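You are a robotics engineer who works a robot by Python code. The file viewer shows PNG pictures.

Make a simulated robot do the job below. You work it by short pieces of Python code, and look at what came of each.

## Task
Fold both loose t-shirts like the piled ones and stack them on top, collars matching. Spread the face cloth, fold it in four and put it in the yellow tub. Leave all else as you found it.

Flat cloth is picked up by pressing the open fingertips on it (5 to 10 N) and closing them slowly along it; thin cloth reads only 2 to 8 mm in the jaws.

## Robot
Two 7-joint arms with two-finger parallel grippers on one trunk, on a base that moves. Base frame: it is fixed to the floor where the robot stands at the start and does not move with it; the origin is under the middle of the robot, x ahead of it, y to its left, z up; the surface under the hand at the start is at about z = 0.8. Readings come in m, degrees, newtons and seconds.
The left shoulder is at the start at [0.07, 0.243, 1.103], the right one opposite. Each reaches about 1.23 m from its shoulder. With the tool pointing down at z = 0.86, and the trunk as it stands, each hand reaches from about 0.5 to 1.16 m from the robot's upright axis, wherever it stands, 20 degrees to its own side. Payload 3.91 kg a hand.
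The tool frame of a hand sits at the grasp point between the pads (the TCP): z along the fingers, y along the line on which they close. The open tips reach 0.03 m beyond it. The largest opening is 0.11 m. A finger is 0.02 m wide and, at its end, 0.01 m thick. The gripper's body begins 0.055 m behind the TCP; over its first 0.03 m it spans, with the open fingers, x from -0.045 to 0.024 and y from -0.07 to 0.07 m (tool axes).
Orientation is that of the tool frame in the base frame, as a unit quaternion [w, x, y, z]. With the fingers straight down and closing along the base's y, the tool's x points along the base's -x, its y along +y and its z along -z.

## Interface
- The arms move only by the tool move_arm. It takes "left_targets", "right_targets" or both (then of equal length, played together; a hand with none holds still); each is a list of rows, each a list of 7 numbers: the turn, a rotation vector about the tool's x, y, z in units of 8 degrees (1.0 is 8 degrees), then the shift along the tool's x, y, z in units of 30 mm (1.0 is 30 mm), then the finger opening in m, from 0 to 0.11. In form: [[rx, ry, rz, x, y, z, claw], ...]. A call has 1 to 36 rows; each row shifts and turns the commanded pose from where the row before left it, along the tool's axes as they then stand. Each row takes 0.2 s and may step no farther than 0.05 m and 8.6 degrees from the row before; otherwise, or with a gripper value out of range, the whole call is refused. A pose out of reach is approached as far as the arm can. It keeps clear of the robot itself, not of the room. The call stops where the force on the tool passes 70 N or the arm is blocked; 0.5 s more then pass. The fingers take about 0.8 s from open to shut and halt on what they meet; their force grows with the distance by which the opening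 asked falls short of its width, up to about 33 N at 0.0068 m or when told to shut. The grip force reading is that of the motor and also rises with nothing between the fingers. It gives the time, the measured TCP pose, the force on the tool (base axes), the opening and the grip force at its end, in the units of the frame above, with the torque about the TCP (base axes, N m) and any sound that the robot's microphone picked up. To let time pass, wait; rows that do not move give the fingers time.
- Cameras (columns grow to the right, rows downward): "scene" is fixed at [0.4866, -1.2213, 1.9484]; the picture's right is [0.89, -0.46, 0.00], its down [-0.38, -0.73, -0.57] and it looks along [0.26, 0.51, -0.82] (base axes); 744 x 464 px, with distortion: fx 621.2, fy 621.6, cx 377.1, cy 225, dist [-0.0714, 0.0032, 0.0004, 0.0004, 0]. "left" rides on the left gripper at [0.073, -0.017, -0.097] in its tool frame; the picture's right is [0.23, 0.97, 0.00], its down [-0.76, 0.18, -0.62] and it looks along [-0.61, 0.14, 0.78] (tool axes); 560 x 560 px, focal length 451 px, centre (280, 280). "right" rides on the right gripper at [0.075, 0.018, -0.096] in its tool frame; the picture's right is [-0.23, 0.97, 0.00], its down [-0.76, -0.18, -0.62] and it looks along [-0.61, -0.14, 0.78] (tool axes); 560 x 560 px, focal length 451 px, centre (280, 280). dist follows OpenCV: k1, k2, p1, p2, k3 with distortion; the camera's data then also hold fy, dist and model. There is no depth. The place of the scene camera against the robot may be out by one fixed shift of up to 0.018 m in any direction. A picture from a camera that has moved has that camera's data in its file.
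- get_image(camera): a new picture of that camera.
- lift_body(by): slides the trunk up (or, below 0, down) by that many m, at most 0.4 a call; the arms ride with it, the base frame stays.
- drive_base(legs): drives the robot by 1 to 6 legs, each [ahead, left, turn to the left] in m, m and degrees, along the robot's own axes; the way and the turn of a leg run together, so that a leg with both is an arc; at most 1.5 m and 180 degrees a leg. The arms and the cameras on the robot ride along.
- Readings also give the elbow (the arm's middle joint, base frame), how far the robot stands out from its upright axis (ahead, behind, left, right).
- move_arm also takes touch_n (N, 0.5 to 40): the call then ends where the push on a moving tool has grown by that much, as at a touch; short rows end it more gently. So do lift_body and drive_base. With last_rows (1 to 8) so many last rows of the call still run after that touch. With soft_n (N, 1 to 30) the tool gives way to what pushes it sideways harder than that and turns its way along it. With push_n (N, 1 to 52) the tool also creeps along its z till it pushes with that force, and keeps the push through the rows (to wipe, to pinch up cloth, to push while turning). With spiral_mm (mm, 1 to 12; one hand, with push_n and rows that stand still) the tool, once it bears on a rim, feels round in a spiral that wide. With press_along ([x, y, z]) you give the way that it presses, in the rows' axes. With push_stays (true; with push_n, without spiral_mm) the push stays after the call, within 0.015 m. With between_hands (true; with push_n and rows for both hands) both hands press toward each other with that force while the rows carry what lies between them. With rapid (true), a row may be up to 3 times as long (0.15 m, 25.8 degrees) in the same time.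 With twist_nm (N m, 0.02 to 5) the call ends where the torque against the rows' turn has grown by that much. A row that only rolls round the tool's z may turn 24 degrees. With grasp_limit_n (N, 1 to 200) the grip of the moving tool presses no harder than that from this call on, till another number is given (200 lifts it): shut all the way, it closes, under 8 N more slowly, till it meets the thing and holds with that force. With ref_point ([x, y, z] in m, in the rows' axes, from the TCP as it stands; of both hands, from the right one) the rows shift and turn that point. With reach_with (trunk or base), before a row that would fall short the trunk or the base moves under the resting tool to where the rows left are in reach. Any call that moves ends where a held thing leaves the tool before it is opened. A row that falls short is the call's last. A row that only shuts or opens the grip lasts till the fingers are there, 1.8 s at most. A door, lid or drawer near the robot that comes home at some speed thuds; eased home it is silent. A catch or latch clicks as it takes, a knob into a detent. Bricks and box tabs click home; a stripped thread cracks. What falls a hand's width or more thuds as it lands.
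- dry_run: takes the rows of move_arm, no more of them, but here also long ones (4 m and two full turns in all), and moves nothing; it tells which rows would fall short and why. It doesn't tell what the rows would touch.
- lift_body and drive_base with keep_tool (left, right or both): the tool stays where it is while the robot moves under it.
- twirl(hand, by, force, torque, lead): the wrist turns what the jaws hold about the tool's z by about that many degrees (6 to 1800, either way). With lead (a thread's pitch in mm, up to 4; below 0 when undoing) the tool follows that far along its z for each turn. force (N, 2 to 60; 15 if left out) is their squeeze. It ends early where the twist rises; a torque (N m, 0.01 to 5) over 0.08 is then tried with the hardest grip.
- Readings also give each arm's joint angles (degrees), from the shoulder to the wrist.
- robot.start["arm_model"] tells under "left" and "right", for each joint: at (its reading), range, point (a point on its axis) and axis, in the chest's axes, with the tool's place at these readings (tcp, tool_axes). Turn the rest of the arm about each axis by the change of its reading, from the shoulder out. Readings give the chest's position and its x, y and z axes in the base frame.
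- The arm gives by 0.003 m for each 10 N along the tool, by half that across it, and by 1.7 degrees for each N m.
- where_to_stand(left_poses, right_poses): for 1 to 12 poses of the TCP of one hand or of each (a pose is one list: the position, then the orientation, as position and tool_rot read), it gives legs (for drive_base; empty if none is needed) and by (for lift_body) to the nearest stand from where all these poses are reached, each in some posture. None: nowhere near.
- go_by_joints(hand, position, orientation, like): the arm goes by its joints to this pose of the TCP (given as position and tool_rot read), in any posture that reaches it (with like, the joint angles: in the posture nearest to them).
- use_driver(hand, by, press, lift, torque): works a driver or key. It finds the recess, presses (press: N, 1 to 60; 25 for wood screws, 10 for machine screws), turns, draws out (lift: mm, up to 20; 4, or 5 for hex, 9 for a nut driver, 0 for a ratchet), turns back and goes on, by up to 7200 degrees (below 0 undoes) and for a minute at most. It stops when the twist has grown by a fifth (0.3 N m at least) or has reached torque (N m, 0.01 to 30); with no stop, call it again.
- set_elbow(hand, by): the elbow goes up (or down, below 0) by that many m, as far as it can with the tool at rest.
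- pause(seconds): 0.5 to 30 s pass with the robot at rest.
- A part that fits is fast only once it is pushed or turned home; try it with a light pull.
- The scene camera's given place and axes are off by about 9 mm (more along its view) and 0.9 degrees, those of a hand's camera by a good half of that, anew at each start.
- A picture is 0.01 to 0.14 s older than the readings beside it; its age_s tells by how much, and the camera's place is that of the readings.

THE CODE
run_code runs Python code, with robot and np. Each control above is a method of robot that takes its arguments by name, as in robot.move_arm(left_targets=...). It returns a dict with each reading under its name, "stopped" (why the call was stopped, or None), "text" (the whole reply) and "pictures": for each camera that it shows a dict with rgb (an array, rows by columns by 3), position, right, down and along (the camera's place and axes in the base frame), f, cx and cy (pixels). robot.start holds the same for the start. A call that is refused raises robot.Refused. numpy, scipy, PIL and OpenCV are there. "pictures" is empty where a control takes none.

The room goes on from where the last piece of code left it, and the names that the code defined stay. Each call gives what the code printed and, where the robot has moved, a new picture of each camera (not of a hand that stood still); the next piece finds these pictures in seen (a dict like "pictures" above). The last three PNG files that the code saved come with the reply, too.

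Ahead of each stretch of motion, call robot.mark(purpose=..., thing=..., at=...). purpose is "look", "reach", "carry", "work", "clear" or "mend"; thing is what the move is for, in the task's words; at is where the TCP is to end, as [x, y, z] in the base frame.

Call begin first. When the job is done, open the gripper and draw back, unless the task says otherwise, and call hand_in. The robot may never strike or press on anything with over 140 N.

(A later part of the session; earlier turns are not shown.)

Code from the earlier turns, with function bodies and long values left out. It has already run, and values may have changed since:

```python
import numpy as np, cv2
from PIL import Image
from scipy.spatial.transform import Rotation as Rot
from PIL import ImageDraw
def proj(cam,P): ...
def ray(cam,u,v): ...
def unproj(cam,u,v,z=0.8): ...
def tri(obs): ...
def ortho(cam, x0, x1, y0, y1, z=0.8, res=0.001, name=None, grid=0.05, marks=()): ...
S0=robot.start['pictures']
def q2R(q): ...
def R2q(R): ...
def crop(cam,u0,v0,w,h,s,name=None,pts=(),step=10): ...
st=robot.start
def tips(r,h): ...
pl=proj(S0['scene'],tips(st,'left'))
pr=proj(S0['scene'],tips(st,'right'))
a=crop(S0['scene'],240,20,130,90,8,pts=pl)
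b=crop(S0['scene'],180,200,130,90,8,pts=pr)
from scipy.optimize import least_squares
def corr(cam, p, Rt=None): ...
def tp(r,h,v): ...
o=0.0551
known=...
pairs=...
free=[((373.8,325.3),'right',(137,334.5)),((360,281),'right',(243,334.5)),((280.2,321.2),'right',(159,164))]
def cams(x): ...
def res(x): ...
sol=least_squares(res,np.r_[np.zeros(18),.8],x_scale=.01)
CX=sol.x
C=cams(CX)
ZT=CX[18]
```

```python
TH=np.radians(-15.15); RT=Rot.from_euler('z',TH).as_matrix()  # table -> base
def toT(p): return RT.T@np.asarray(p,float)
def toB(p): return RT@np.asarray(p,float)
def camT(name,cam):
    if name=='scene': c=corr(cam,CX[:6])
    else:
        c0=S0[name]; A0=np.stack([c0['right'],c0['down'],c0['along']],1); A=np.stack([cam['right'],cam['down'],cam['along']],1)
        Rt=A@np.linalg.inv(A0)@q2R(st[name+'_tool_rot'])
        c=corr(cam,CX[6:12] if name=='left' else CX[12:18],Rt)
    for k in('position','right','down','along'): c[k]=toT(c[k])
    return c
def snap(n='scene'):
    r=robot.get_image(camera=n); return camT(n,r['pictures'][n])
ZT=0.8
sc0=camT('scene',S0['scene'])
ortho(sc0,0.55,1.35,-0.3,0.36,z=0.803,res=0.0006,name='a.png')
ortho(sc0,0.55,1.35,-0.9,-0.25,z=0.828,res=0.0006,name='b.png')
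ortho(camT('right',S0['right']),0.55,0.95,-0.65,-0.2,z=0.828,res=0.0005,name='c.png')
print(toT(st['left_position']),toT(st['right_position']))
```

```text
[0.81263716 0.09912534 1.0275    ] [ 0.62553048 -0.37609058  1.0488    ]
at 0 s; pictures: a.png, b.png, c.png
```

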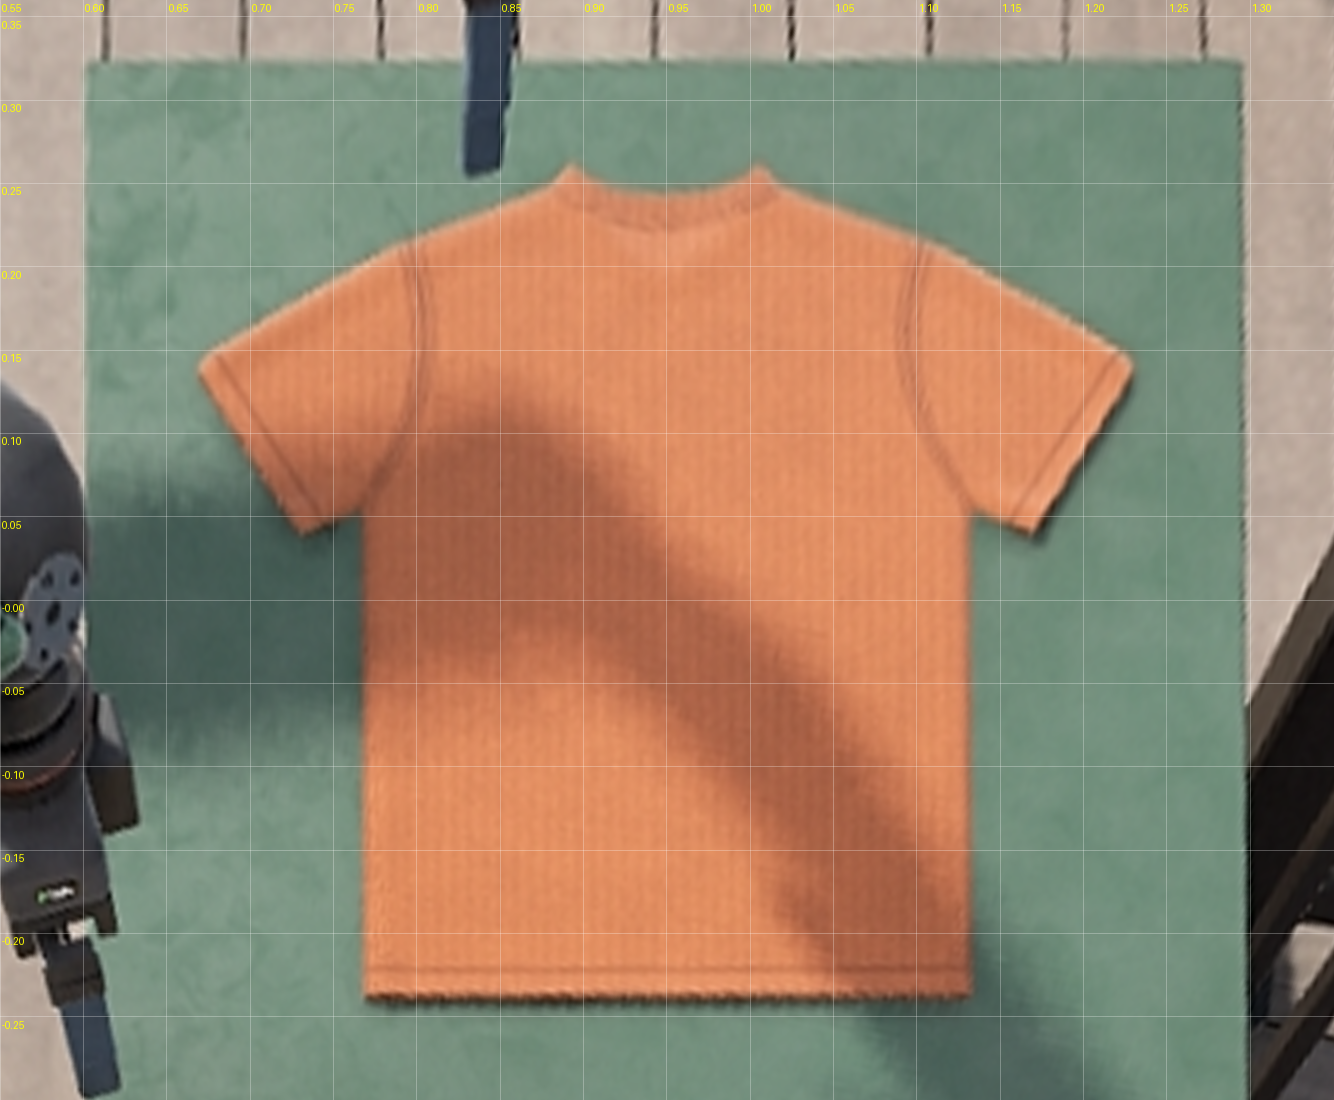

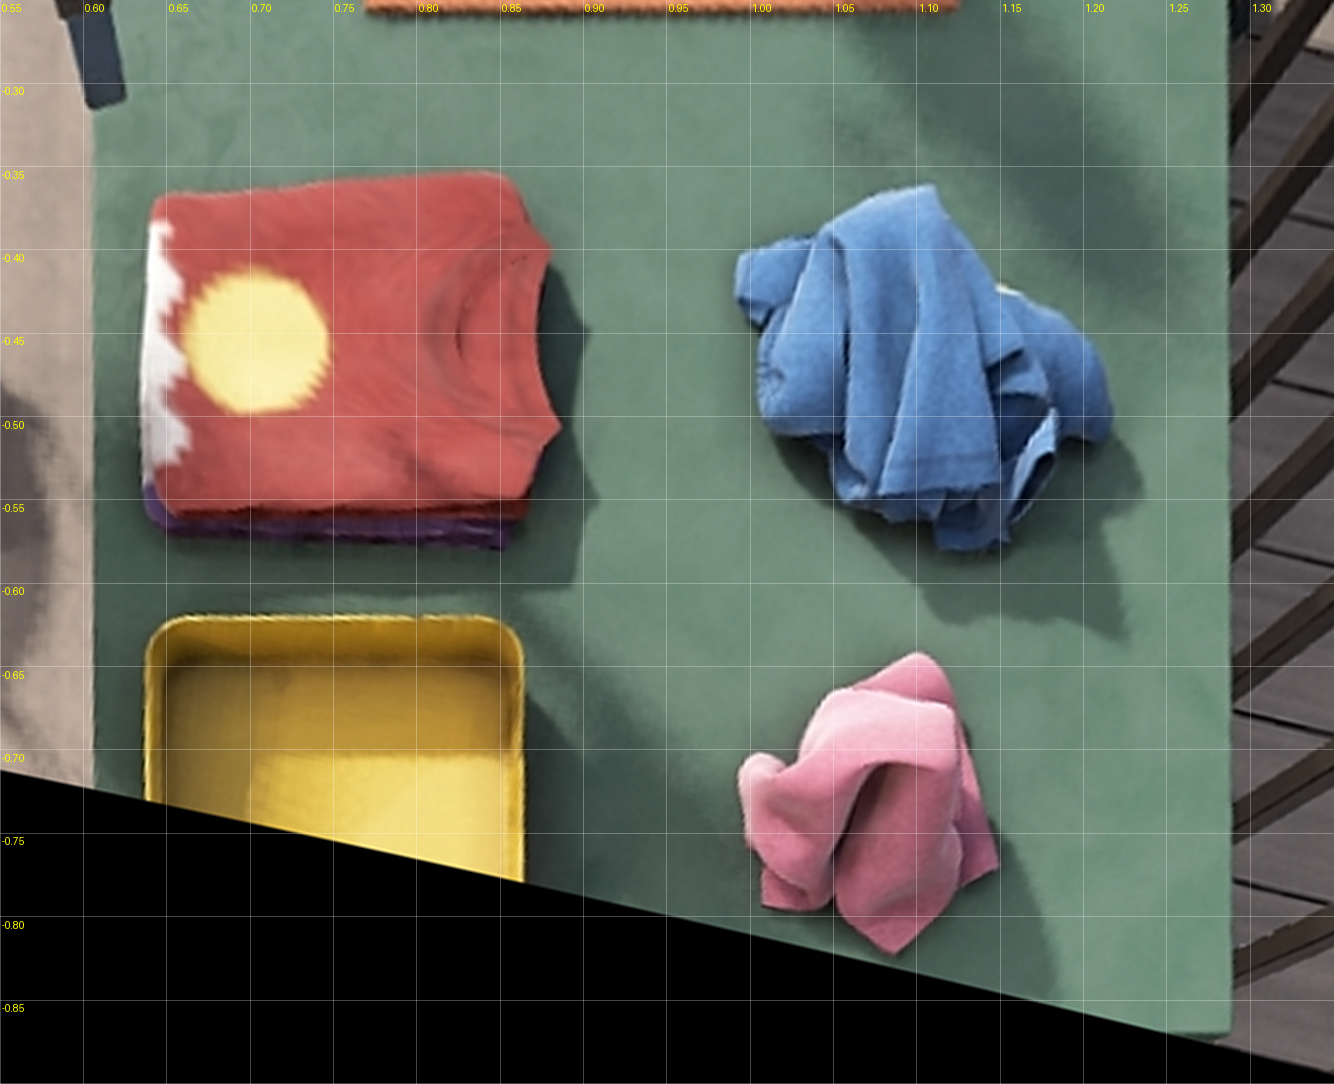

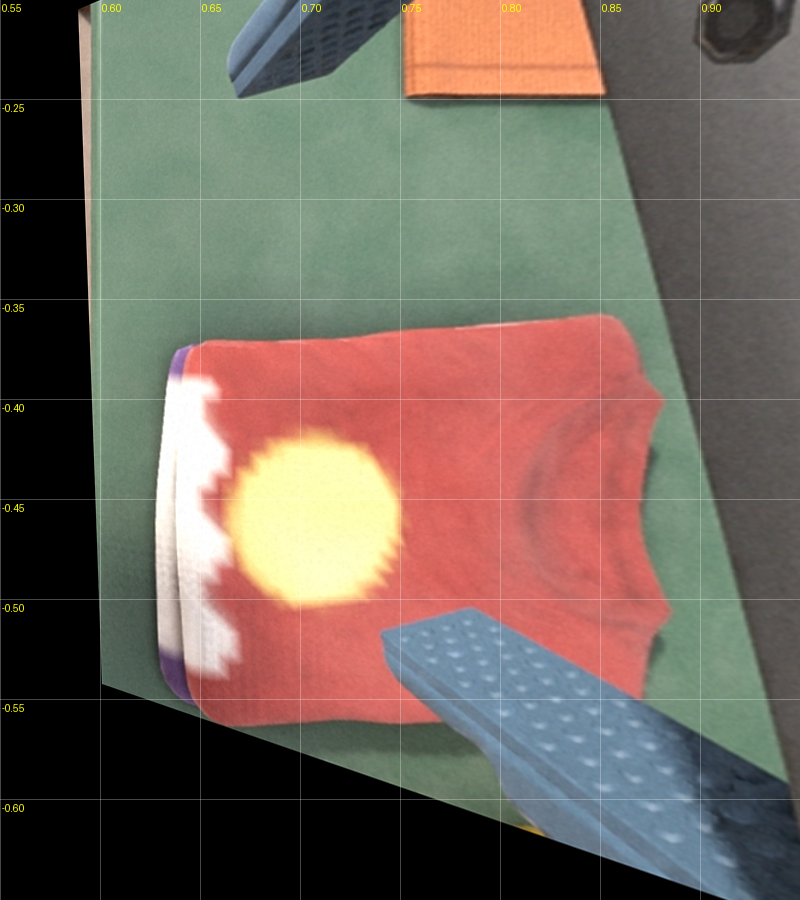

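```python
from scipy.interpolate import CubicSpline, PchipInterpolator
R0=np.diag([-1.,1,-1])
def ori(psi=0,a=0,b=0):
    # yaw psi (table axes); fingers lean toward +U by a, toward +V by b (degrees)
    return Rot.from_rotvec(np.radians([b,-a,0])).as_matrix()@Rot.from_euler('z',psi,degrees=True).as_matrix()@R0
def unori(R):
    z=R[:,2]; ang=np.degrees(np.arccos(np.clip(-z[2],-1,1))); h=np.hypot(z[0],z[1])
    a,b=(ang*z[0]/h,ang*z[1]/h) if h>1e-9 else (0,0)
    M=Rot.from_rotvec(np.radians([b,-a,0])).as_matrix().T@R@R0
    return np.degrees(np.arctan2(M[1,0],M[0,0])),a,b
LAST=dict(robot.start); CLAW={'left':0.11,'right':0.11}
def pose(h,r=None):
    r=r or LAST; return toT(r[h+'_position']),RT.T@q2R(r[h+'_tool_rot'])
def state(h):
    p,R=pose(h); return np.r_[p+0.03*R[:,2],unori(R),CLAW[h]]   # fingertip U,V,z, psi,a,b, claw
def rows_from(h,states):
    p,R=pose(h); rows=[]
    for s in states:
        R2=ori(*s[3:6]); p2=np.array(s[:3])-0.03*R2[:,2]
        rows.append([float(v) for v in np.r_[np.degrees(Rot.from_matrix(R.T@R2).as_rotvec())/8,R.T@(p2-p)/0.03,np.clip(s[6],0,0.11)]]); p,R=p2,R2
    return rows
def ease(n,k=0.25):
    t=(np.arange(n)+.5)/n; v=np.minimum(1,np.minimum(t,1-t)/k+0.12); return np.cumsum(v)/v.sum()
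def path(h,keys,n,ts=None,start=None):
    s0=state(h) if start is None else np.array(start,float)
    K=np.array([s0]+[list(k) for k in keys],float)
    K[0,3]+=360*np.round((K[1,3]-K[0,3])/360)
    if ts is None:
        d=np.maximum(np.linalg.norm(np.diff(K[:,:3],axis=0),axis=1),np.linalg.norm(np.diff(K[:,3:6],axis=0),axis=1)*0.05/8.6)+1e-3; ts=np.cumsum(d)/d.sum()
    return PchipInterpolator(np.r_[0,ts],K)(np.minimum(ease(n),1))
def ok(rows):
    r=np.array(rows); return np.linalg.norm(r[:,:3],axis=1).max()*8<8.5 and np.linalg.norm(r[:,3:6],axis=1).max()*.03<0.049
def report(r):
    print('t',r['time_s'],'stopped:',r['stopped'])
    for h in('left','right'):
        print(' ',h,'tip',np.round(state(h)[:3],4),'ori',np.round(state(h)[3:6],1),'open',r[h+'_opening'],'grip',r[h+'_finger_force'],'F',r[h+'_ft_force'],'q',r[h+'_joint angles'],'elb',np.round(toT(r[h+'_elbow']),2))
    for k in r:
        if 'sound' in k or 'short' in k: print(k,r[k])
def upd(r,show=True):
    LAST.update(r)
    if show: report(r)
    return r
def run(L=None,R=None,dry=False,show=True,**kw):
    a={}
    if L is not None: a['left_targets']=rows_from('left',L)
    if R is not None: a['right_targets']=rows_from('right',R)
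    if dry:
        r=robot.dry_run(**a); print(r['text']); return r
    r=robot.move_arm(**a,**kw)
    if L is not None: CLAW['left']=float(L[-1][6])
    if R is not None: CLAW['right']=float(R[-1][6])
    return upd(r,show)
def plan(L=None,R=None,n=None,tl=None,tr=None,vmax=0.045):
    for m in ([n] if n else range(3,37)):
        pl=path('left',L,m,tl) if L is not None else None; pr=path('right',R,m,tr) if R is not None else None
        good=True
        for h,p in(('left',pl),('right',pr)):
            if p is not None:
                rr=rows_from(h,p); good&=ok(rr) and np.linalg.norm(np.array(rr)[:,3:6],axis=1).max()*.03<=vmax
        if good: break
    return pl,pr
def go(L=None,R=None,n=None,tl=None,tr=None,vmax=0.045,**kw):
    pl,pr=plan(L,R,n,tl,tr,vmax); return run(pl,pr,**kw)
def mark(purpose,thing,tip):
    robot.mark(purpose=purpose,thing=thing,at=[float(v) for v in toB(np.array(tip[:3])+[0,0,0.03])])
# railing
print('rail foot',unproj(sc0,524,172,0.1),unproj(sc0,690,155,0.1))
for z in(0.9,1.0,1.1): print(z,unproj(sc0,650,0,z),unproj(sc0,743,110,z))
def bpose(s): 
    R=ori(*s[3:6]); return [float(v) for v in np.r_[toB(np.array(s[:3])-0.03*R[:,2]),R2q(RT@R)]]
print(robot.where_to_stand(left_poses=[bpose(s) for s in [(0.69,.12,.8,30,0,0),(1.21,.12,.8,30,0,0),(1.0,.12,.82,30,-30,0),(1.035,-.2,.8,0,-15,0),(.86,-.38,.85,90,0,-15)]],right_poses=[bpose(s) for s in [(0.78,-.2,.8,0,0,0),(1.12,-.2,.8,0,0,0),(.865,.21,.8,0,15,0),(1.1,-.75,.8,0,0,0)]])['text'])
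```

```text
rail foot [1.67051022 0.36265377 0.1       ] [2.36813451 0.30143762 0.1       ]
0.9 [1.8802431  0.29016395 0.9       ] [ 1.89501513 -0.17563098  0.9       ]
1.0 [1.77633885 0.16300709 1.        ] [ 1.78971543 -0.25878609  1.        ]
1.1 [1.6724346  0.03585024 1.1       ] [ 1.68441572 -0.3419412   1.1       ]
legs: [[0.45, -0.15, 0.0]]
by: 0.3
at 0 s; pictures: scene
```

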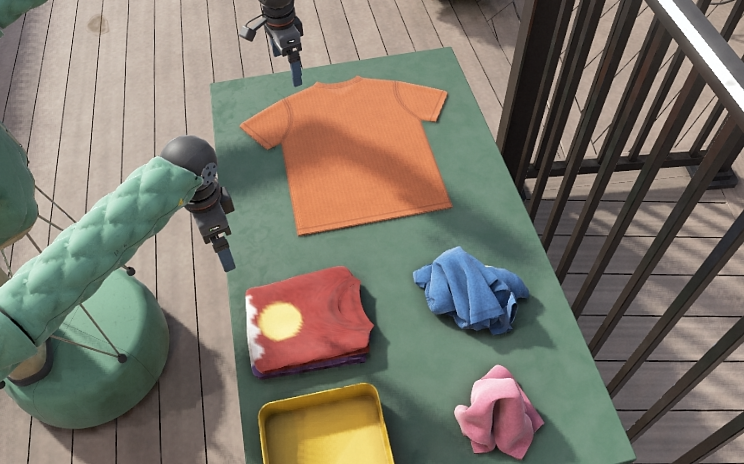

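```python
AM=robot.start['arm_model']
def fk(h,q):
    m=AM[h]; R=np.eye(3); t=np.zeros(3); pts=[];axs=[]
    for i in range(7):
        a=np.array(m['axis'][i]);p=np.array(m['point'][i]); pts.append(R@p+t); axs.append(R@a)
        Ri=Rot.from_rotvec(a/np.linalg.norm(a)*np.radians(q[i]-m['at'][i])).as_matrix()
        t=t+R@(p-Ri@p); R=R@Ri
    return R@np.array(m['tcp'])+t,R@np.array(m['tool_axes']).T,np.array(pts),np.array(axs)
def ik(h,s,stand,q0,margin=4,it=150):
    Rb=Rot.from_euler('z',stand[2],degrees=True).as_matrix(); c=np.array([stand[0],stand[1],1.1024+stand[3]])+Rb@[0.015,0,-0.01]
    Rt=ori(*s[3:6]); pt=Rb.T@(np.array(s[:3])-0.03*Rt[:,2]-c); Rt=Rb.T@Rt
    rg=np.array(AM[h]['range']); q=np.array(q0,float)
    for k in range(it):
        p,R,pts,axs=fk(h,q); e=np.r_[pt-p,0.3*Rot.from_matrix(Rt@R.T).as_rotvec()]
        if np.linalg.norm(e)<5e-4: break
        J=np.vstack([np.cross(axs,p-pts).T,0.3*axs.T]); 
        for _ in range(2):
            dq=np.degrees(J.T@np.linalg.solve(J@J.T+1e-4*np.eye(6),e)); 
            blk=((q>=rg[:,1]-margin-1e-6)&(dq>0))|((q<=rg[:,0]+margin+1e-6)&(dq<0)); J[:,blk]=0
        dq*=min(1,8/np.abs(dq).max()); q=np.clip(q+dq,rg[:,0]+margin,rg[:,1]-margin)
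    return q,np.linalg.norm(e),Rb@pts[3]+c
LP=[(0.70,.10,.8,30,0,0),(0.99,.1,.82,30,-30,0),(1.2,.11,.8,30,0,0),(0.9,.1,.82,30,30,0),(1.035,.21,.8,0,-15,0),(1.035,-.2,.8,0,-15,0),(.86,-.38,.85,90,0,-15),(1.1,-.5,.85,30,0,0)]
RP=[(0.78,-.2,.8,0,0,0),(0.9,-.2,.82,0,-30,0),(1.12,-.2,.8,0,0,0),(1.0,-.2,.82,0,30,0),(.865,.21,.8,0,15,0),(.865,-.2,.8,0,15,0),(.86,-.54,.85,90,0,15),(1.1,-.75,.8,0,0,0)]
for stand in [(0.17,-0.08,0,0),(0.22,-0.1,0,0.15),(0.22,-0.1,0,0.25)]:
    print(stand)
    for h,PP in(('left',LP),('right',RP)):
        q=st[h+'_joint angles']
        for s in PP:
            q,e,el=ik(h,s,stand,q); print(' ',h,s,np.round(q),round(e,3),np.round(el,2))
```

```text
(0.17, -0.08, 0, 0)
  left (0.7, 0.1, 0.8, 30, 0, 0) [  93.   54. -104.  135.  -97.   81.  -68.] 0.0 [0.59 0.58 1.11]
  left (0.99, 0.1, 0.82, 30, -30, 0) [  91.   32. -102.   77.  -65.  101. -105.] 0.0 [0.73 0.42 1.1 ]
  left (1.2, 0.11, 0.8, 30, 0, 0) [  90.   22. -101.   55.  -83.   81. -118.] 0.0 [0.76 0.34 1.09]
  left (0.9, 0.1, 0.82, 30, 30, 0) [  97.   50. -109.  124. -124.   70.  -67.] 0.0 [0.62 0.56 1.13]
  left (1.035, 0.21, 0.8, 0, -15, 0) [  96.   39. -109.   79.  -73.   88. -143.] 0.0 [0.69 0.48 1.13]
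  left (1.035, -0.2, 0.8, 0, -15, 0) [  92.    6. -105.   63.  -69.   87. -126.] 0.0 [0.79 0.19 1.11]
  left (0.86, -0.38, 0.85, 90, 0, -15) [ 106.    1. -112.   90.  -71.   54.   -8.] 0.0 [0.77 0.14 1.23]
  left (1.1, -0.5, 0.85, 30, 0, 0) [ 86. -19. -85.  35. -97.  85. -93.] 0.07 [ 0.75 -0.04  1.08]
  right (0.78, -0.2, 0.8, 0, 0, 0) [-62. 143.  48. 125.  96. -57.  78.] 0.012 [ 0.65 -0.62  1.29]
  right (0.9, -0.2, 0.82, 0, -30, 0) [-62. 143.  47. 105. 132. -71.  47.] 0.1 [ 0.65 -0.62  1.29]
  right (1.12, -0.2, 0.8, 0, 0, 0) [-62. 143.  46.  97. 110. -50.  47.] 0.161 [ 0.65 -0.62  1.29]
  right (1.0, -0.2, 0.82, 0, 30, 0) [-62. 143.  46. 114.  66. -47.  86.] 0.051 [ 0.65 -0.62  1.29]
  right (0.865, 0.21, 0.8, 0, 15, 0) [-62. 143.  60. 129.  78. -42.  95.] 0.345 [ 0.65 -0.62  1.3 ]
  right (0.865, -0.2, 0.8, 0, 15, 0) [-62. 143.  47. 122.  80. -53.  85.] 0.023 [ 0.65 -0.62  1.29]
  right (0.86, -0.54, 0.85, 90, 0, 15) [-55. 110.  44. 108. 111. -67. -63.] 0.0 [ 0.43 -0.82  1.19]
  right (1.1, -0.75, 0.8, 0, 0, 0) [-62. 143.  10.  62. 149. -55. -11.] 0.026 [ 0.65 -0.64  1.27]
(0.22, -0.1, 0, 0.15)
  left (0.7, 0.1, 0.8, 30, 0, 0) [  82.   55. -114.  136. -115.   73.  -64.] 0.0 [0.63 0.57 1.18]
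  left (0.99, 0.1, 0.82, 30, -30, 0) [  84.   34. -107.   81.  -70.   91. -106.] 0.0 [0.76 0.42 1.19]
  left (1.2, 0.11, 0.8, 30, 0, 0) [  83.   26. -106.   62.  -86.   71. -115.] 0.0 [0.79 0.35 1.18]
  left (0.9, 0.1, 0.82, 30, 30, 0) [  86.   51. -115.  125. -141.   66.  -59.] 0.0 [0.66 0.54 1.2 ]
  left (1.035, 0.21, 0.8, 0, -15, 0) [  90.   41. -117.   83.  -76.   75. -143.] 0.0 [0.73 0.48 1.23]
  left (1.035, -0.2, 0.8, 0, -15, 0) [  86.    8. -112.   69.  -72.   76. -123.] 0.0 [0.83 0.19 1.2 ]
  left (0.86, -0.38, 0.85, 90, 0, -15) [  99.   -1. -120.   95.  -83.   44.    1.] 0.0 [0.83 0.11 1.31]
  left (1.1, -0.5, 0.85, 30, 0, 0) [ 79. -19. -94.  37. -96.  79. -91.] 0.04 [ 0.78 -0.06  1.13]
  right (0.78, -0.2, 0.8, 0, 0, 0) [-62. 143.  33. 131.  81. -39.  87.] 0.102 [ 0.7  -0.65  1.43]
  right (0.9, -0.2, 0.82, 0, -30, 0) [-62. 143.  36. 113. 128. -53.  47.] 0.161 [ 0.7  -0.64  1.43]
  right (1.12, -0.2, 0.8, 0, 0, 0) [-62. 143.  37. 105. 105. -37.  53.] 0.214 [ 0.7  -0.64  1.43]
  right (1.0, -0.2, 0.82, 0, 30, 0) [-62. 143.  35. 121.  50. -37. 102.] 0.13 [ 0.7  -0.65  1.43]
  right (0.865, 0.21, 0.8, 0, 15, 0) [-62. 143.  51. 131.  76. -34.  94.] 0.416 [ 0.7  -0.64  1.44]
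  right (0.865, -0.2, 0.8, 0, 15, 0) [-62. 143.  33. 128.  63. -38.  97.] 0.111 [ 0.7  -0.65  1.43]
  right (0.86, -0.54, 0.85, 90, 0, 15) [-54. 119.  20. 112. 112. -42. -64.] 0.0 [ 0.53 -0.81  1.38]
  right (1.1, -0.75, 0.8, 0, 0, 0) [-62. 143.   3.  77. 150. -36.  -9.] 0.07 [ 0.69 -0.66  1.42]
(0.22, -0.1, 0, 0.25)
  left (0.7, 0.1, 0.8, 30, 0, 0) [  75.   52. -118.  129. -124.   67.  -64.] 0.0 [0.64 0.55 1.23]
  left (0.99, 0.1, 0.82, 30, -30, 0) [  78.   31. -109.   75.  -72.   86. -110.] 0.0 [0.77 0.4  1.24]
  left (1.2, 0.11, 0.8, 30, 0, 0) [  77.   23. -108.   54.  -86.   66. -118.] 0.0 [0.8  0.32 1.22]
  left (0.9, 0.1, 0.82, 30, 30, 0) [  79.   48. -118.  118. -150.   62.  -55.] 0.0 [0.67 0.52 1.25]
  left (1.035, 0.21, 0.8, 0, -15, 0) [  85.   37. -122.   76.  -75.   68. -146.] 0.0 [0.75 0.44 1.29]
  left (1.035, -0.2, 0.8, 0, -15, 0) [  81.    5. -117.   62.  -71.   70. -127.] 0.0 [0.83 0.16 1.24]
  left (0.86, -0.38, 0.85, 90, 0, -15) [  94.   -5. -128.   90.  -85.   37.    2.] 0.0 [0.83 0.07 1.37]
  left (1.1, -0.5, 0.85, 30, 0, 0) [  72.  -19.  -95.   35. -101.   73.  -92.] 0.053 [ 0.77 -0.06  1.17]
  right (0.78, -0.2, 0.8, 0, 0, 0) [-62. 143.  25. 131.  75. -31.  88.] 0.171 [ 0.7  -0.65  1.53]
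  right (0.9, -0.2, 0.82, 0, -30, 0) [-62. 143.  30. 115. 125. -44.  45.] 0.222 [ 0.7  -0.65  1.53]
  right (1.12, -0.2, 0.8, 0, 0, 0) [-62. 143.  31. 107. 102. -30.  55.] 0.275 [ 0.7  -0.65  1.53]
  right (1.0, -0.2, 0.82, 0, 30, 0) [-62. 143.  28. 121.  42. -30. 108.] 0.198 [ 0.7  -0.65  1.53]
  right (0.865, 0.21, 0.8, 0, 15, 0) [-62. 143.  45. 132.  70. -29.  97.] 0.467 [ 0.7  -0.64  1.54]
  right (0.865, -0.2, 0.8, 0, 15, 0) [-62. 143.  26. 128.  56. -31. 101.] 0.18 [ 0.7  -0.65  1.53]
  right (0.86, -0.54, 0.85, 90, 0, 15) [-62. 132.  10. 107. 129. -24. -77.] 0.0 [ 0.64 -0.73  1.49]
  right (1.1, -0.75, 0.8, 0, 0, 0) [-62. 143.  -2.  82. 160. -26. -18.] 0.142 [ 0.69 -0.66  1.52]
at 0 s; pictures: none, as the robot has not moved
```

```python
def rel(s,stand):
    R=RT.T@ori(*s[3:6]); p=toT(np.array(s[:3])-[stand[0],stand[1],stand[3]])
    return list(p)+list(unori(R))+[0.04]
stand=(0.2,-0.1,0,0)
r=run(R=[rel(s,stand) for s in RP[:7]],dry=True)
print(r.keys())
r=run(L=[rel(s,stand) for s in LP[:7]],dry=True)
for stand in [(0.2,-0.1,0,0),(0.2,-0.1,0,0.12)]:
    q=[90,40,100,110,80,-85,100]
    for s in RP:
        q,e,el=ik('right',s,stand,q); print(' ',s,np.round(q),round(e,3),np.round(el,2))
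```

```text
right hand would fall short: row 2, 3, 4 (row 2: the arm would meet the other arm; short by 0.018 m and 4.0 degrees; another posture of the arm reaches the last pose; with reach_with the robot looks for a place from which the rows are in reach)
dict_keys(['stopped', 'text', 'right hand would fall short', 'pictures'])
every row is in reach
  (0.78, -0.2, 0.8, 0, 0, 0) [130. -19. 143. 140.  92.  64.  76.] 0.274 [ 0.69 -0.18  1.41]
  (0.9, -0.2, 0.82, 0, -30, 0) [107. -19. 143.  69.  44. 100. 155.] 0.204 [ 0.78 -0.18  1.22]
  (1.12, -0.2, 0.8, 0, 0, 0) [103. -19. 143.  48.  48.  79. 166.] 0.122 [ 0.79 -0.18  1.18]
  (1.0, -0.2, 0.82, 0, 30, 0) [118. -19. 143.  99.  98.  63.  96.] 0.252 [ 0.75 -0.18  1.32]
  (0.865, 0.21, 0.8, 0, 15, 0) [ 82. -19. 101.   6.  83.  98. 168.] 0.488 [ 0.79 -0.2   1.02]
  (0.865, -0.2, 0.8, 0, 15, 0) [ 82. -13.  94.   6.  86. 108. 168.] 0.429 [ 0.81 -0.25  1.02]
  (0.86, -0.54, 0.85, 90, 0, 15) [ 88.   7. 143.   6.  47. 111. 168.] 0.618 [ 0.81 -0.43  1.05]
code7:21: RuntimeWarning: divide by zero encountered in scalar divide
  dq*=min(1,8/np.abs(dq).max()); q=np.clip(q+dq,rg[:,0]+margin,rg[:,1]-margin)
  (1.1, -0.75, 0.8, 0, 0, 0) [ 88.  23. 143.   6.  37. 111. 168.] 0.17 [ 0.76 -0.57  1.06]
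  (0.78, -0.2, 0.8, 0, 0, 0) [111. -19. 143. 119.  91.  67.  89.] 0.266 [ 0.77 -0.18  1.37]
  (0.9, -0.2, 0.82, 0, -30, 0) [ 96. -19. 143.  63.  47.  95. 158.] 0.187 [ 0.79 -0.18  1.24]
  (1.12, -0.2, 0.8, 0, 0, 0) [ 94. -19. 143.  46.  49.  71. 167.] 0.108 [ 0.8  -0.18  1.23]
  (1.0, -0.2, 0.82, 0, 30, 0) [106. -19. 143.  93. 107.  60.  92.] 0.244 [ 0.78 -0.18  1.33]
  (0.865, 0.21, 0.8, 0, 15, 0) [ 72. -19. 103.   6.  83.  84. 168.] 0.459 [ 0.77 -0.2   1.05]
  (0.865, -0.2, 0.8, 0, 15, 0) [ 72. -12.  97.   6.  85.  97. 168.] 0.406 [ 0.79 -0.26  1.05]
  (0.86, -0.54, 0.85, 90, 0, 15) [ 76.  21. 143.   6.  55. 111.  61.] 0.328 [ 0.75 -0.55  1.07]
  (1.1, -0.75, 0.8, 0, 0, 0) [ 81.  25. 143.   6.  41. 111. 151.] 0.18 [ 0.75 -0.58  1.12]
at 0 s; pictures: scene
```

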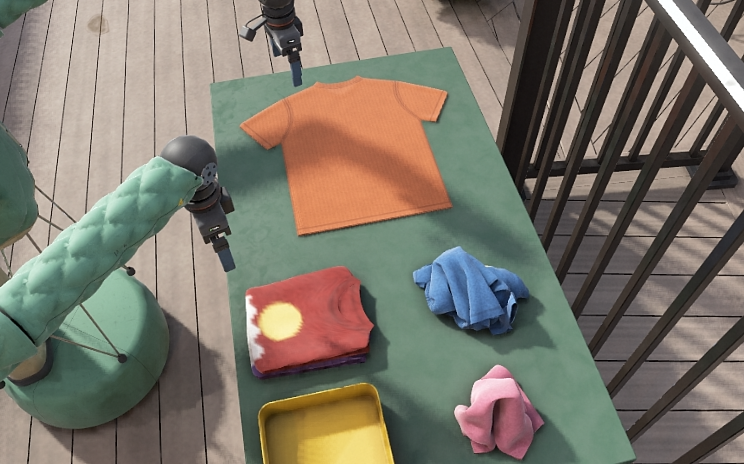

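```python
def drive_to(U,V,head=0,**kw):
    x,y,hd=LAST['robot x, y, heading']; tgt=toB([U,V,0])[:2]; dth=np.radians(head+np.degrees(TH)-hd)
    d=Rot.from_euler('z',-np.radians(hd)-dth/2).as_matrix()[:2,:2]@(tgt-[x,y])/np.sinc(dth/2/np.pi)
    r=robot.drive_base(legs=[[float(d[0]),float(d[1]),float(np.degrees(dth))]],**kw); upd(r)
    x,y,hd=r['robot x, y, heading']; print('stand',toT([x,y,0]),hd-np.degrees(TH)); return r
mark('reach','orange t-shirt',(0.705,0.115,0.81))
r=drive_to(0.2,-0.1,0,keep_tool='left')
print(r['text'])
```

```text
t 5.3 stopped: None
  left tip [0.8114 0.1046 0.9987] ori [15.5 -0.   0.1] open 0.1102 grip 0.1 F [0.2, 0.2, -0.3] q [104.3, 52.6, -92.1, 124.0, -77.9, 93.1, -93.7] elb [0.61 0.56 1.19]
  right tip [ 0.712  -0.6139  1.0207] ori [ 0.7 -0.1 -0. ] open 0.1102 grip 0.1 F [0.2, 0.0, 0.1] q [16.9, 108.5, -10.5, 126.5, 108.6, -85.0, 31.4] elb [ 0.27 -0.85  1.27]
stand [ 0.1983915  -0.09526182  0.        ] 0.9499999999999993
time_s: 5.3
left_position: [0.8105, -0.1111, 1.0287]
left_tool_rot: [0.0, -0.003, 1.0, 0.001]
left_ft_force: [0.2, 0.2, -0.3]
left_moment: [-0.01, 0.02, 0.0]
left_opening: 0.1102
left_finger_force: 0.1
left_joint angles: [104.3, 52.6, -92.1, 124.0, -77.9, 93.1, -93.7]
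left_elbow: [0.734, 0.38, 1.189]
right_position: [0.5269, -0.7787, 1.0507]
right_tool_rot: [-0.001, 0.126, 0.992, 0.0]
right_ft_force: [0.2, 0.0, 0.1]
right_moment: [0.0, 0.03, 0.0]
right_opening: 0.1102
right_finger_force: 0.1
right_joint angles: [16.9, 108.5, -10.5, 126.5, 108.6, -85.0, 31.4]
right_elbow: [0.034, -0.893, 1.271]
trunk travel left (down, up): [-0.547, 0.393]
robot x, y, heading: [0.1666, -0.1438, -14.2]
stands out: [0.67, 0.27, 0.73, 0.85]
chest position: [0.1733, -0.1422, 1.1022]
chest axes: [[0.9684, -0.2494, -0.0039], [0.2494, 0.9684, -0.0037], [0.0047, 0.0026, 1.0]]
at 5 s; pictures: scene, right, left
```

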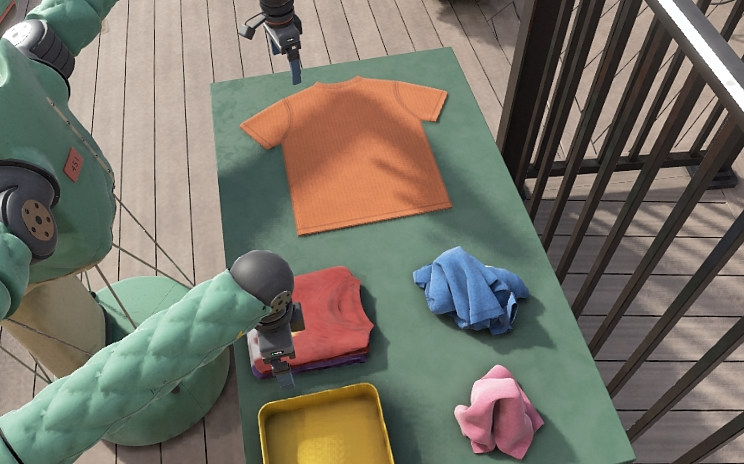

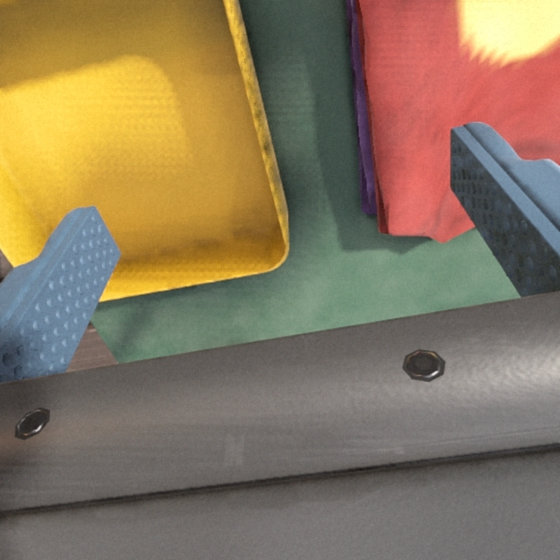

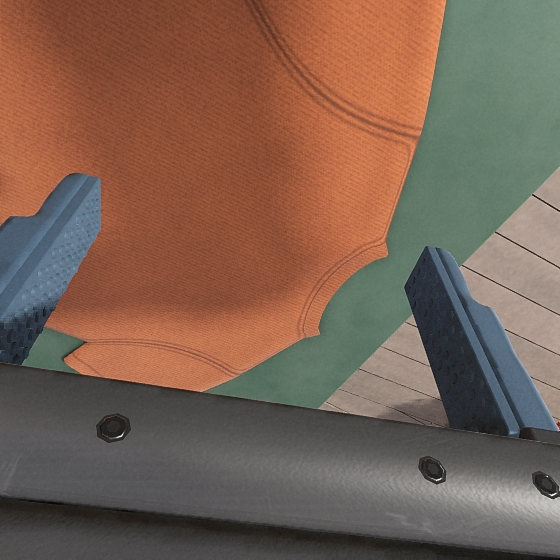

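```python
S1=dict(seen)
mark('reach','orange t-shirt',(0.698,0.121,0.81))
Lk=[(0.705,0.12,0.87,30,0,0,0.04),(0.698,0.121,0.81,32,0,0,0.04)]
Rk=[(0.765,-0.28,0.91,0,0,0,0.04),(0.781,-0.207,0.81,0,0,0,0.04)]
pl,pr=plan(Lk,Rk); print(len(pl))
r=run(pl,pr,dry=True)
if 'every row' in r['text']: r=run(pl,pr)
```

```text
15
every row is in reach
t 9.5 stopped: None
  left tip [0.6982 0.1201 0.8103] ori [31.8 -0.2 -0.1] open 0.0391 grip 0.0 F [0.2, -0.1, 0.2] q [92.0, 58.8, -102.3, 139.3, -97.6, 82.5, -68.0] elb [0.57 0.6  1.1 ]
  right tip [ 0.7794 -0.209   0.8106] ori [ 0.2 -0.2  0.3] open 0.0418 grip 0.0 F [-0.1, -0.4, 0.1] q [-58.5, 145.8, 44.5, 128.4, 96.2, -53.7, 82.2] elb [ 0.68 -0.62  1.32]
at 9 s; pictures: scene, right, left
```

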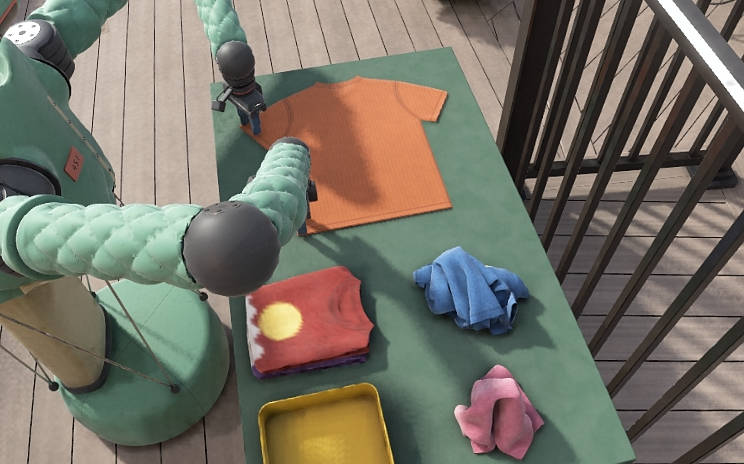

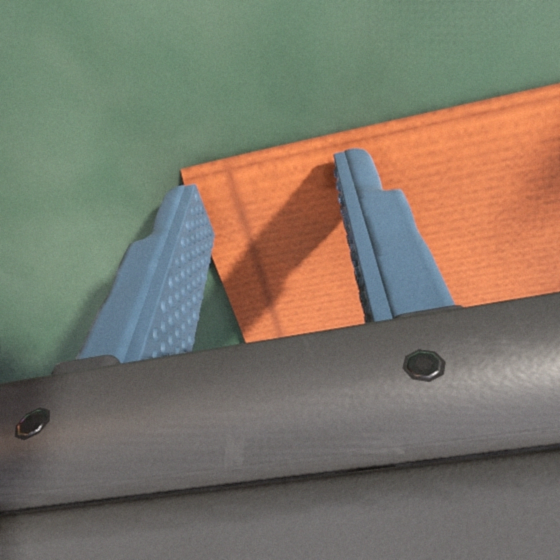

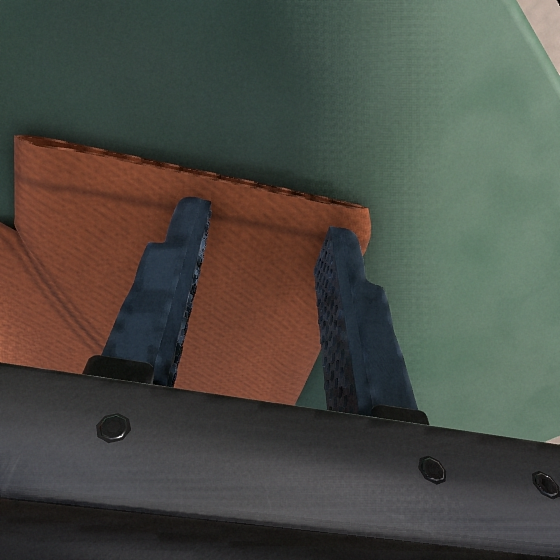

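```python
S2=dict(seen)
for s in [(0.84,-.19,.86,0,-15,0),(0.9,-.19,.82,0,-30,0),(0.9,-.19,.82,0,0,0),(1.12,-.207,.8,0,0,0),(.865,-.2,.8,0,15,0),(.865,.21,.8,0,15,0)]:
    print(s,end=' '); run(R=[list(s)+[.04]],dry=True)
ortho(camT('right',seen['right']),0.73,0.83,-0.27,-0.15,z=0.803,res=0.0002,grid=0.01,name='a.png')
ortho(camT('left',seen['left']),0.64,0.78,0.02,0.18,z=0.803,res=0.0002,grid=0.01,name='b.png');
```

```text
(0.84, -0.19, 0.86, 0, -15, 0) every row is in reach
(0.9, -0.19, 0.82, 0, -30, 0) right hand would fall short: row 1 (row 1: joint 1, 2 at its end (1 is at the shoulder); short by 0.072 m and 16.0 degrees; another posture of the arm reaches the last pose; with reach_with the robot looks for a place from which the rows are in reach)
(0.9, -0.19, 0.82, 0, 0, 0) right hand would fall short: row 1 (row 1: joint 1, 2 at its end (1 is at the shoulder); short by 0.011 m and 0.0 degrees; another posture of the arm reaches the last pose; with reach_with the robot looks for a place from which the rows are in reach)
(1.12, -0.207, 0.8, 0, 0, 0) right hand would fall short: row 1 (row 1: joint 1, 2 at its end (1 is at the shoulder); short by 0.208 m and 0.0 degrees; another posture of the arm reaches the last pose; with reach_with the robot looks for a place from which the rows are in reach)
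(0.865, -0.2, 0.8, 0, 15, 0) every row is in reach
(0.865, 0.21, 0.8, 0, 15, 0) right hand would fall short: row 1 (row 1: joint 1, 2 at its end (1 is at the shoulder); short by 0.385 m and 13.0 degrees; another posture of the arm reaches the last pose; with reach_with the robot looks for a place from which the rows are in reach)
at 9 s; pictures: scene, a.png, b.png
```

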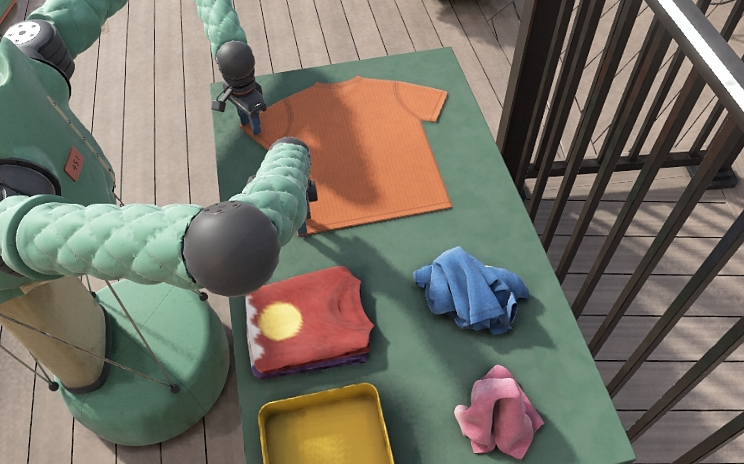

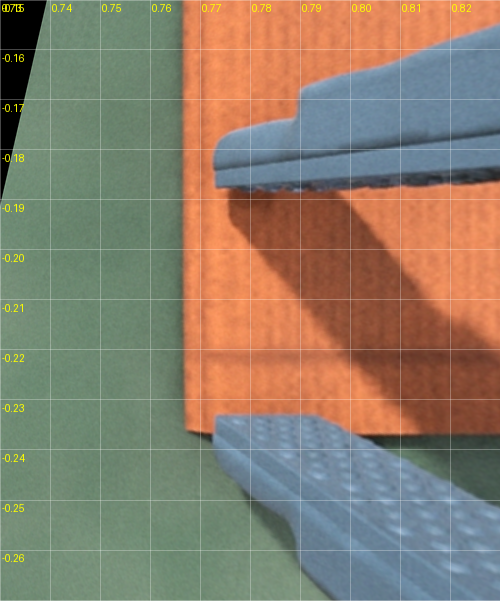

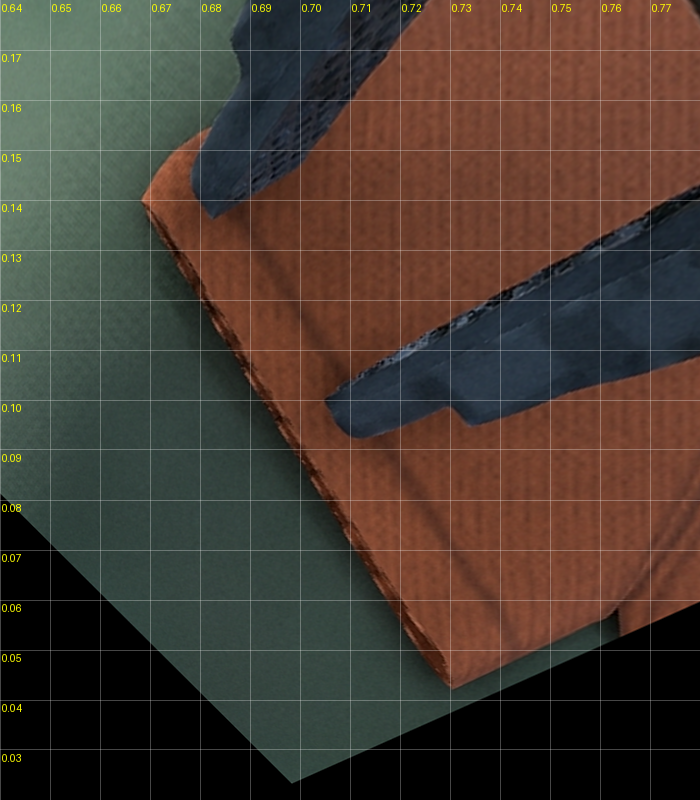

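```python
stand=(0.198,-0.095,0.95,0)
def fkT(h,q):
    c=toT(LAST['chest position']); A=RT.T@np.array(LAST['chest axes']).T
    Rb=Rot.from_euler('z',stand[2],degrees=True).as_matrix(); c=np.array([stand[0],stand[1],1.1024+stand[3]])+Rb@[0.015,0,-0.01]
    p,R,pts,_=fk(h,q); return Rb@(p+0.03*R[:,2])+c,Rb@R,pts@Rb.T+c
print(fkT('right',LAST['right_joint angles'])[0],state('right'))
B=(0.78,-0.24,0.89,0,0,0)
qB,e,el=ik('right',B,stand,[85,50,-100,120,90,-85,80]);print(qB,e,el)
for A in [(0.77,-0.23,0.9,0,0,0),(0.75,-0.35,0.95,0,0,0),(0.72,-0.5,0.98,0,0,0)]:
    qA,e,el=ik('right',A,stand,LAST['right_joint angles'],margin=1);print(A,np.round(qA),e)
    for t in np.linspace(0,1,9):
        p,R,pts=fkT('right',qA+(qB-qA)*t); print('   ',np.round(p,3),np.round(unori(R)),np.round(pts[3],2))
q=qB
for s in RP:
    q,e,el=ik('right',s,stand,q); print(' ',s,np.round(q),round(e,3),np.round(el,2))
```

```text
[ 0.78200239 -0.20651532  0.80892681] [ 0.77937022 -0.2089913   0.8106006   0.21805187 -0.15945129  0.32520794
  0.04      ]
[ 94.33796883  51.18841084 -93.4019818  129.72603274  92.57291829
 -88.10743771  79.36152787] 9.394447846713144e-06 [ 0.65142104 -0.72349753  1.12481948]
(0.77, -0.23, 0.9, 0, 0, 0) [-50. 141.  47. 131. 106. -60.  76.] 0.0004594697970897271
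    [ 0.77 -0.23  0.9 ] [ 0. -0.  0.] [ 0.63 -0.65  1.36]
    [ 0.794 -0.39   0.95 ] [-16.   5.  -4.] [ 0.5  -0.73  1.38]
    [ 0.772 -0.507  0.967] [-30.   7.  -3.] [ 0.38 -0.8   1.34]
    [ 0.745 -0.559  0.943] [-38.   7.   3.] [ 0.31 -0.85  1.25]
    [ 0.738 -0.544  0.901] [-40.   6.  11.] [ 0.3  -0.87  1.15]
    [ 0.751 -0.477  0.869] [-35.   3.  18.] [ 0.36 -0.87  1.06]
    [ 0.769 -0.383  0.862] [-24.  -1.  19.] [ 0.45 -0.84  1.02]
    [ 0.777 -0.295  0.872] [-11.  -3.  13.] [ 0.56 -0.79  1.04]
    [ 0.78 -0.24  0.89] [-0.  0.  0.] [ 0.65 -0.72  1.12]
(0.75, -0.35, 0.95, 0, 0, 0) [-39. 125.  41. 134. 108. -70.  64.] 2.4125211103217806e-05
    [ 0.75 -0.35  0.95] [-0.  0.  0.] [ 0.51 -0.76  1.33]
    [ 0.746 -0.452  0.964] [-14.   3.   0.] [ 0.41 -0.81  1.31]
    [ 0.731 -0.512  0.952] [-24.   4.   5.] [ 0.34 -0.85  1.25]
    [ 0.723 -0.523  0.922] [-29.   4.  11.] [ 0.31 -0.87  1.16]
    [ 0.731 -0.49   0.89 ] [-29.   3.  17.] [ 0.33 -0.87  1.08]
    [ 0.748 -0.425  0.872] [-24.   0.  20.] [ 0.4  -0.86  1.02]
    [ 0.764 -0.348  0.869] [-16.  -2.  19.] [ 0.49 -0.82  1.01]
    [ 0.773 -0.28   0.877] [-7. -3. 12.] [ 0.58 -0.78  1.04]
    [ 0.78 -0.24  0.89] [-0.  0.  0.] [ 0.65 -0.72  1.12]
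(0.72, -0.5, 0.98, 0, 0, 0) [-23. 102.  32. 133. 104. -88.  49.] 1.1653495557349406e-05
    [ 0.72 -0.5   0.98] [0. 0. 0.] [ 0.37 -0.85  1.21]
    [ 0.712 -0.524  0.957] [-8.  0.  4.] [ 0.33 -0.87  1.15]
    [ 0.713 -0.52   0.928] [-13.   1.  10.] [ 0.32 -0.87  1.09]
    [ 0.724 -0.488  0.902] [-15.   0.  15.] [ 0.35 -0.87  1.04]
    [ 0.741 -0.436  0.885] [-14.  -1.  18.] [ 0.4  -0.85  1.  ]
    [ 0.756 -0.374  0.879] [-11.  -3.  18.] [ 0.46 -0.83  0.98]
    [ 0.767 -0.312  0.88 ] [-6. -4. 16.] [ 0.54 -0.8   1.  ]
    [ 0.773 -0.264  0.884] [-2. -3.  9.] [ 0.6  -0.76  1.05]
    [ 0.78 -0.24  0.89] [-0.  0.  0.] [ 0.65 -0.72  1.12]
  (0.78, -0.2, 0.8, 0, 0, 0) [ 88.  46. -98. 128.  84. -83.  83.] 0.0 [ 0.69 -0.69  1.08]
  (0.9, -0.2, 0.82, 0, -30, 0) [ 87.  37. -96.  97. 114. -98.  61.] 0.0 [ 0.74 -0.62  1.07]
  (1.12, -0.2, 0.8, 0, 0, 0) [ 88.  29. -96.  78.  91. -83.  50.] 0.0 [ 0.77 -0.55  1.08]
  (1.0, -0.2, 0.82, 0, 30, 0) [  91.   42. -101.  114.   57.  -73.   80.] 0.0 [ 0.71 -0.66  1.1 ]
  (0.865, 0.21, 0.8, 0, 15, 0) [ 87.   0. -96.  94.  72. -86.  97.] 0.0 [ 0.82 -0.29  1.06]
  (0.865, -0.2, 0.8, 0, 15, 0) [ 89.  45. -99. 124.  69. -80.  83.] 0.0 [ 0.69 -0.68  1.08]
  (0.86, -0.54, 0.85, 90, 0, 15) [ 94.  78. -99. 113. 102. -77. -57.] 0.0 [ 0.43 -0.85  1.1 ]
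  (1.1, -0.75, 0.8, 0, 0, 0) [  92.   58. -103.   63.   96.  -80.    6.] 0.0 [ 0.61 -0.76  1.1 ]
at 9 s; pictures: none, as the robot has not moved
```

```python
mark('mend','right arm posture, for the orange t-shirt',(0.78,-0.23,0.91))
go(R=[(0.772,-0.25,0.89,0,0,0,0.04),(0.75,-0.37,0.95,0,0,0,0.04)])
B=(0.78,-0.23,0.91,0,0,0); qB,e,el=ik('right',B,stand,qB); bp=bpose(B)
try:
    r=upd(robot.go_by_joints(hand='right',position=bp[:3],orientation=bp[3:],like=[float(v) for v in qB]))
except robot.Refused as ex: print('refused',ex)
```

```text
t 11.4 stopped: None
  left tip [0.698  0.1205 0.8103] ori [31.8 -0.2 -0.1] open 0.0391 grip 0.1 F [0.4, 0.0, 0.2] q [92.0, 59.0, -102.3, 139.3, -97.6, 82.5, -68.2] elb [0.57 0.6  1.1 ]
  right tip [ 0.749  -0.3689  0.9505] ori [-0.4  0.1 -0.5] open 0.0418 grip 0.0 F [0.4, 0.0, 0.0] q [-39.1, 122.1, 40.6, 134.0, 105.6, -71.1, 63.3] elb [ 0.49 -0.78  1.32]
t 20.8 stopped: None
  left tip [0.6976 0.1203 0.8103] ori [31.8 -0.2 -0.1] open 0.0391 grip 0.1 F [0.2, -0.2, 0.2] q [91.8, 58.9, -102.4, 139.3, -97.9, 82.4, -68.0] elb [0.57 0.6  1.11]
  right tip [ 0.78   -0.2303  0.9098] ori [ 0.1 -0.3  0.2] open 0.0418 grip 0.1 F [-0.1, 0.3, 0.2] q [93.1, 49.9, -90.0, 129.4, 93.1, -90.1, 80.2] elb [ 0.65 -0.72  1.12]
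at 21 s; pictures: scene, right
```

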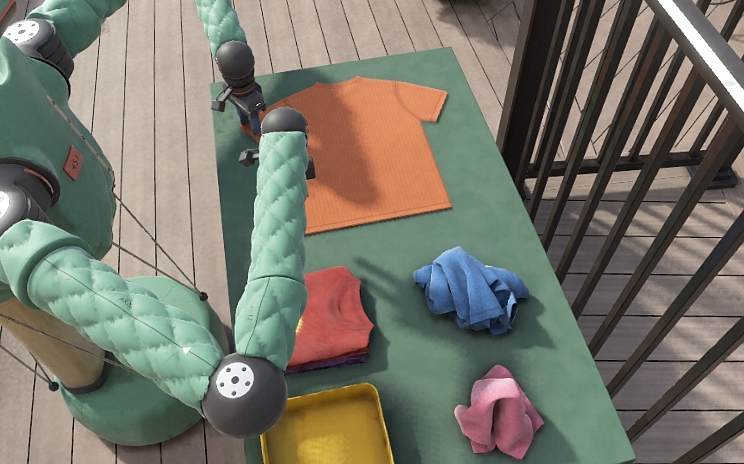

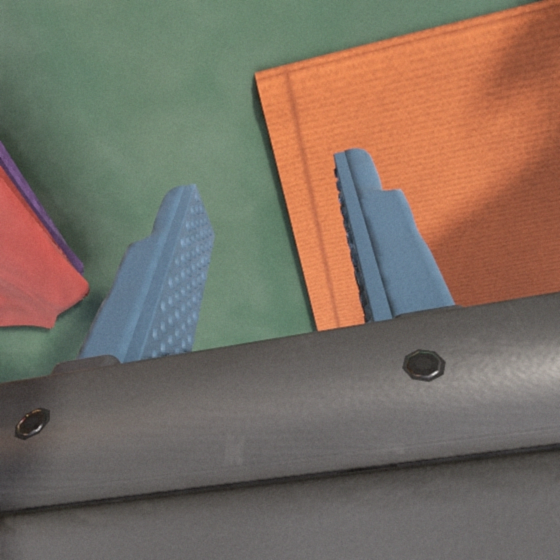

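```python
def pinch(sl=None,sr=None,push=7,n=7,wait=4):
    # sl/sr: -1,0,+1: which finger (tool y) stays where it is
    a={}
    for h,s in(('left',sl),('right',sr)):
        if s is None: continue
        o=CLAW[h]; rows=[[0,0,0,0,0,0,o]]*wait
        rows=rows+[[0,0,0,0,s*(o-0.004)/2/n/0.03,0,max(0.0,o*(1-(i+1)/n))] for i in range(n)]+[[0,0,0,0,0,0,0]]*3
        a[h+'_targets']=rows
    r=robot.move_arm(push_n=push,**a)
    for h,s in(('left',sl),('right',sr)):
        if s is not None: CLAW[h]=0
    return upd(r)
mark('reach','orange t-shirt',(0.780,-0.205,0.803))
go(R=[(0.78,-0.207,0.84,0,0,0,0.04),(0.780,-0.205,0.81,0,0,0,0.04)],show=False)
mark('work','orange t-shirt',(0.780,-0.187,0.801))
r=pinch(-1,+1); print(r['text'])
```

```text
t 25.1 stopped: None
  left tip [0.707  0.1048 0.8025] ori [31.7 -0.2  0.1] open 0.0051 grip 4.2 F [-0.9, 1.7, 8.8] q [90.9, 56.4, -102.1, 137.9, -98.2, 82.4, -67.0] elb [0.59 0.58 1.1 ]
  right tip [ 0.7802 -0.1871  0.8024] ori [ 0.1  0.4 -0.5] open 0.0034 grip 33.0 F [0.0, -2.1, 6.6] q [85.9, 44.1, -95.2, 127.5, 82.1, -85.5, 84.6] elb [ 0.69 -0.68  1.07]
time_s: 25.1
left_position: [0.7099, -0.0837, 0.8325]
left_tool_rot: [-0.001, -0.144, 0.99, 0.001]
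left_ft_force: [-0.9, 1.7, 8.8]
left_mean force: [0.2, 1.84, 6.73]
left_moment: [0.05, 0.09, 0.01]
left_opening: 0.0051
left_finger_force: 4.2
left_joint angles: [90.9, 56.4, -102.1, 137.9, -98.2, 82.4, -67.0]
left_elbow: [0.723, 0.407, 1.1]
right_position: [0.704, -0.3842, 0.8324]
right_tool_rot: [0.003, 0.131, 0.991, -0.005]
right_ft_force: [0.0, -2.1, 6.6]
right_mean force: [-0.06, -2.32, 7.19]
right_moment: [-0.04, 0.01, -0.03]
right_opening: 0.0034
right_finger_force: 33.0
right_joint angles: [85.9, 44.1, -95.2, 127.5, 82.1, -85.5, 84.6]
right_elbow: [0.488, -0.839, 1.069]
left joints allow a turn about the tool's z of: [100.0, -240.0]
right joints allow a turn about the tool's z of: [90.0, -250.0]
trunk travel left (down, up): [-0.547, 0.393]
robot x, y, heading: [0.1666, -0.1437, -14.2]
stands out: [0.62, 0.27, 0.76, 0.67]
chest position: [0.1746, -0.1407, 1.1024]
chest axes: [[0.9684, -0.2493, -0.0048], [0.2493, 0.9684, -0.0052], [0.0059, 0.0038, 1.0]]
at 25 s; pictures: scene, right, left
```

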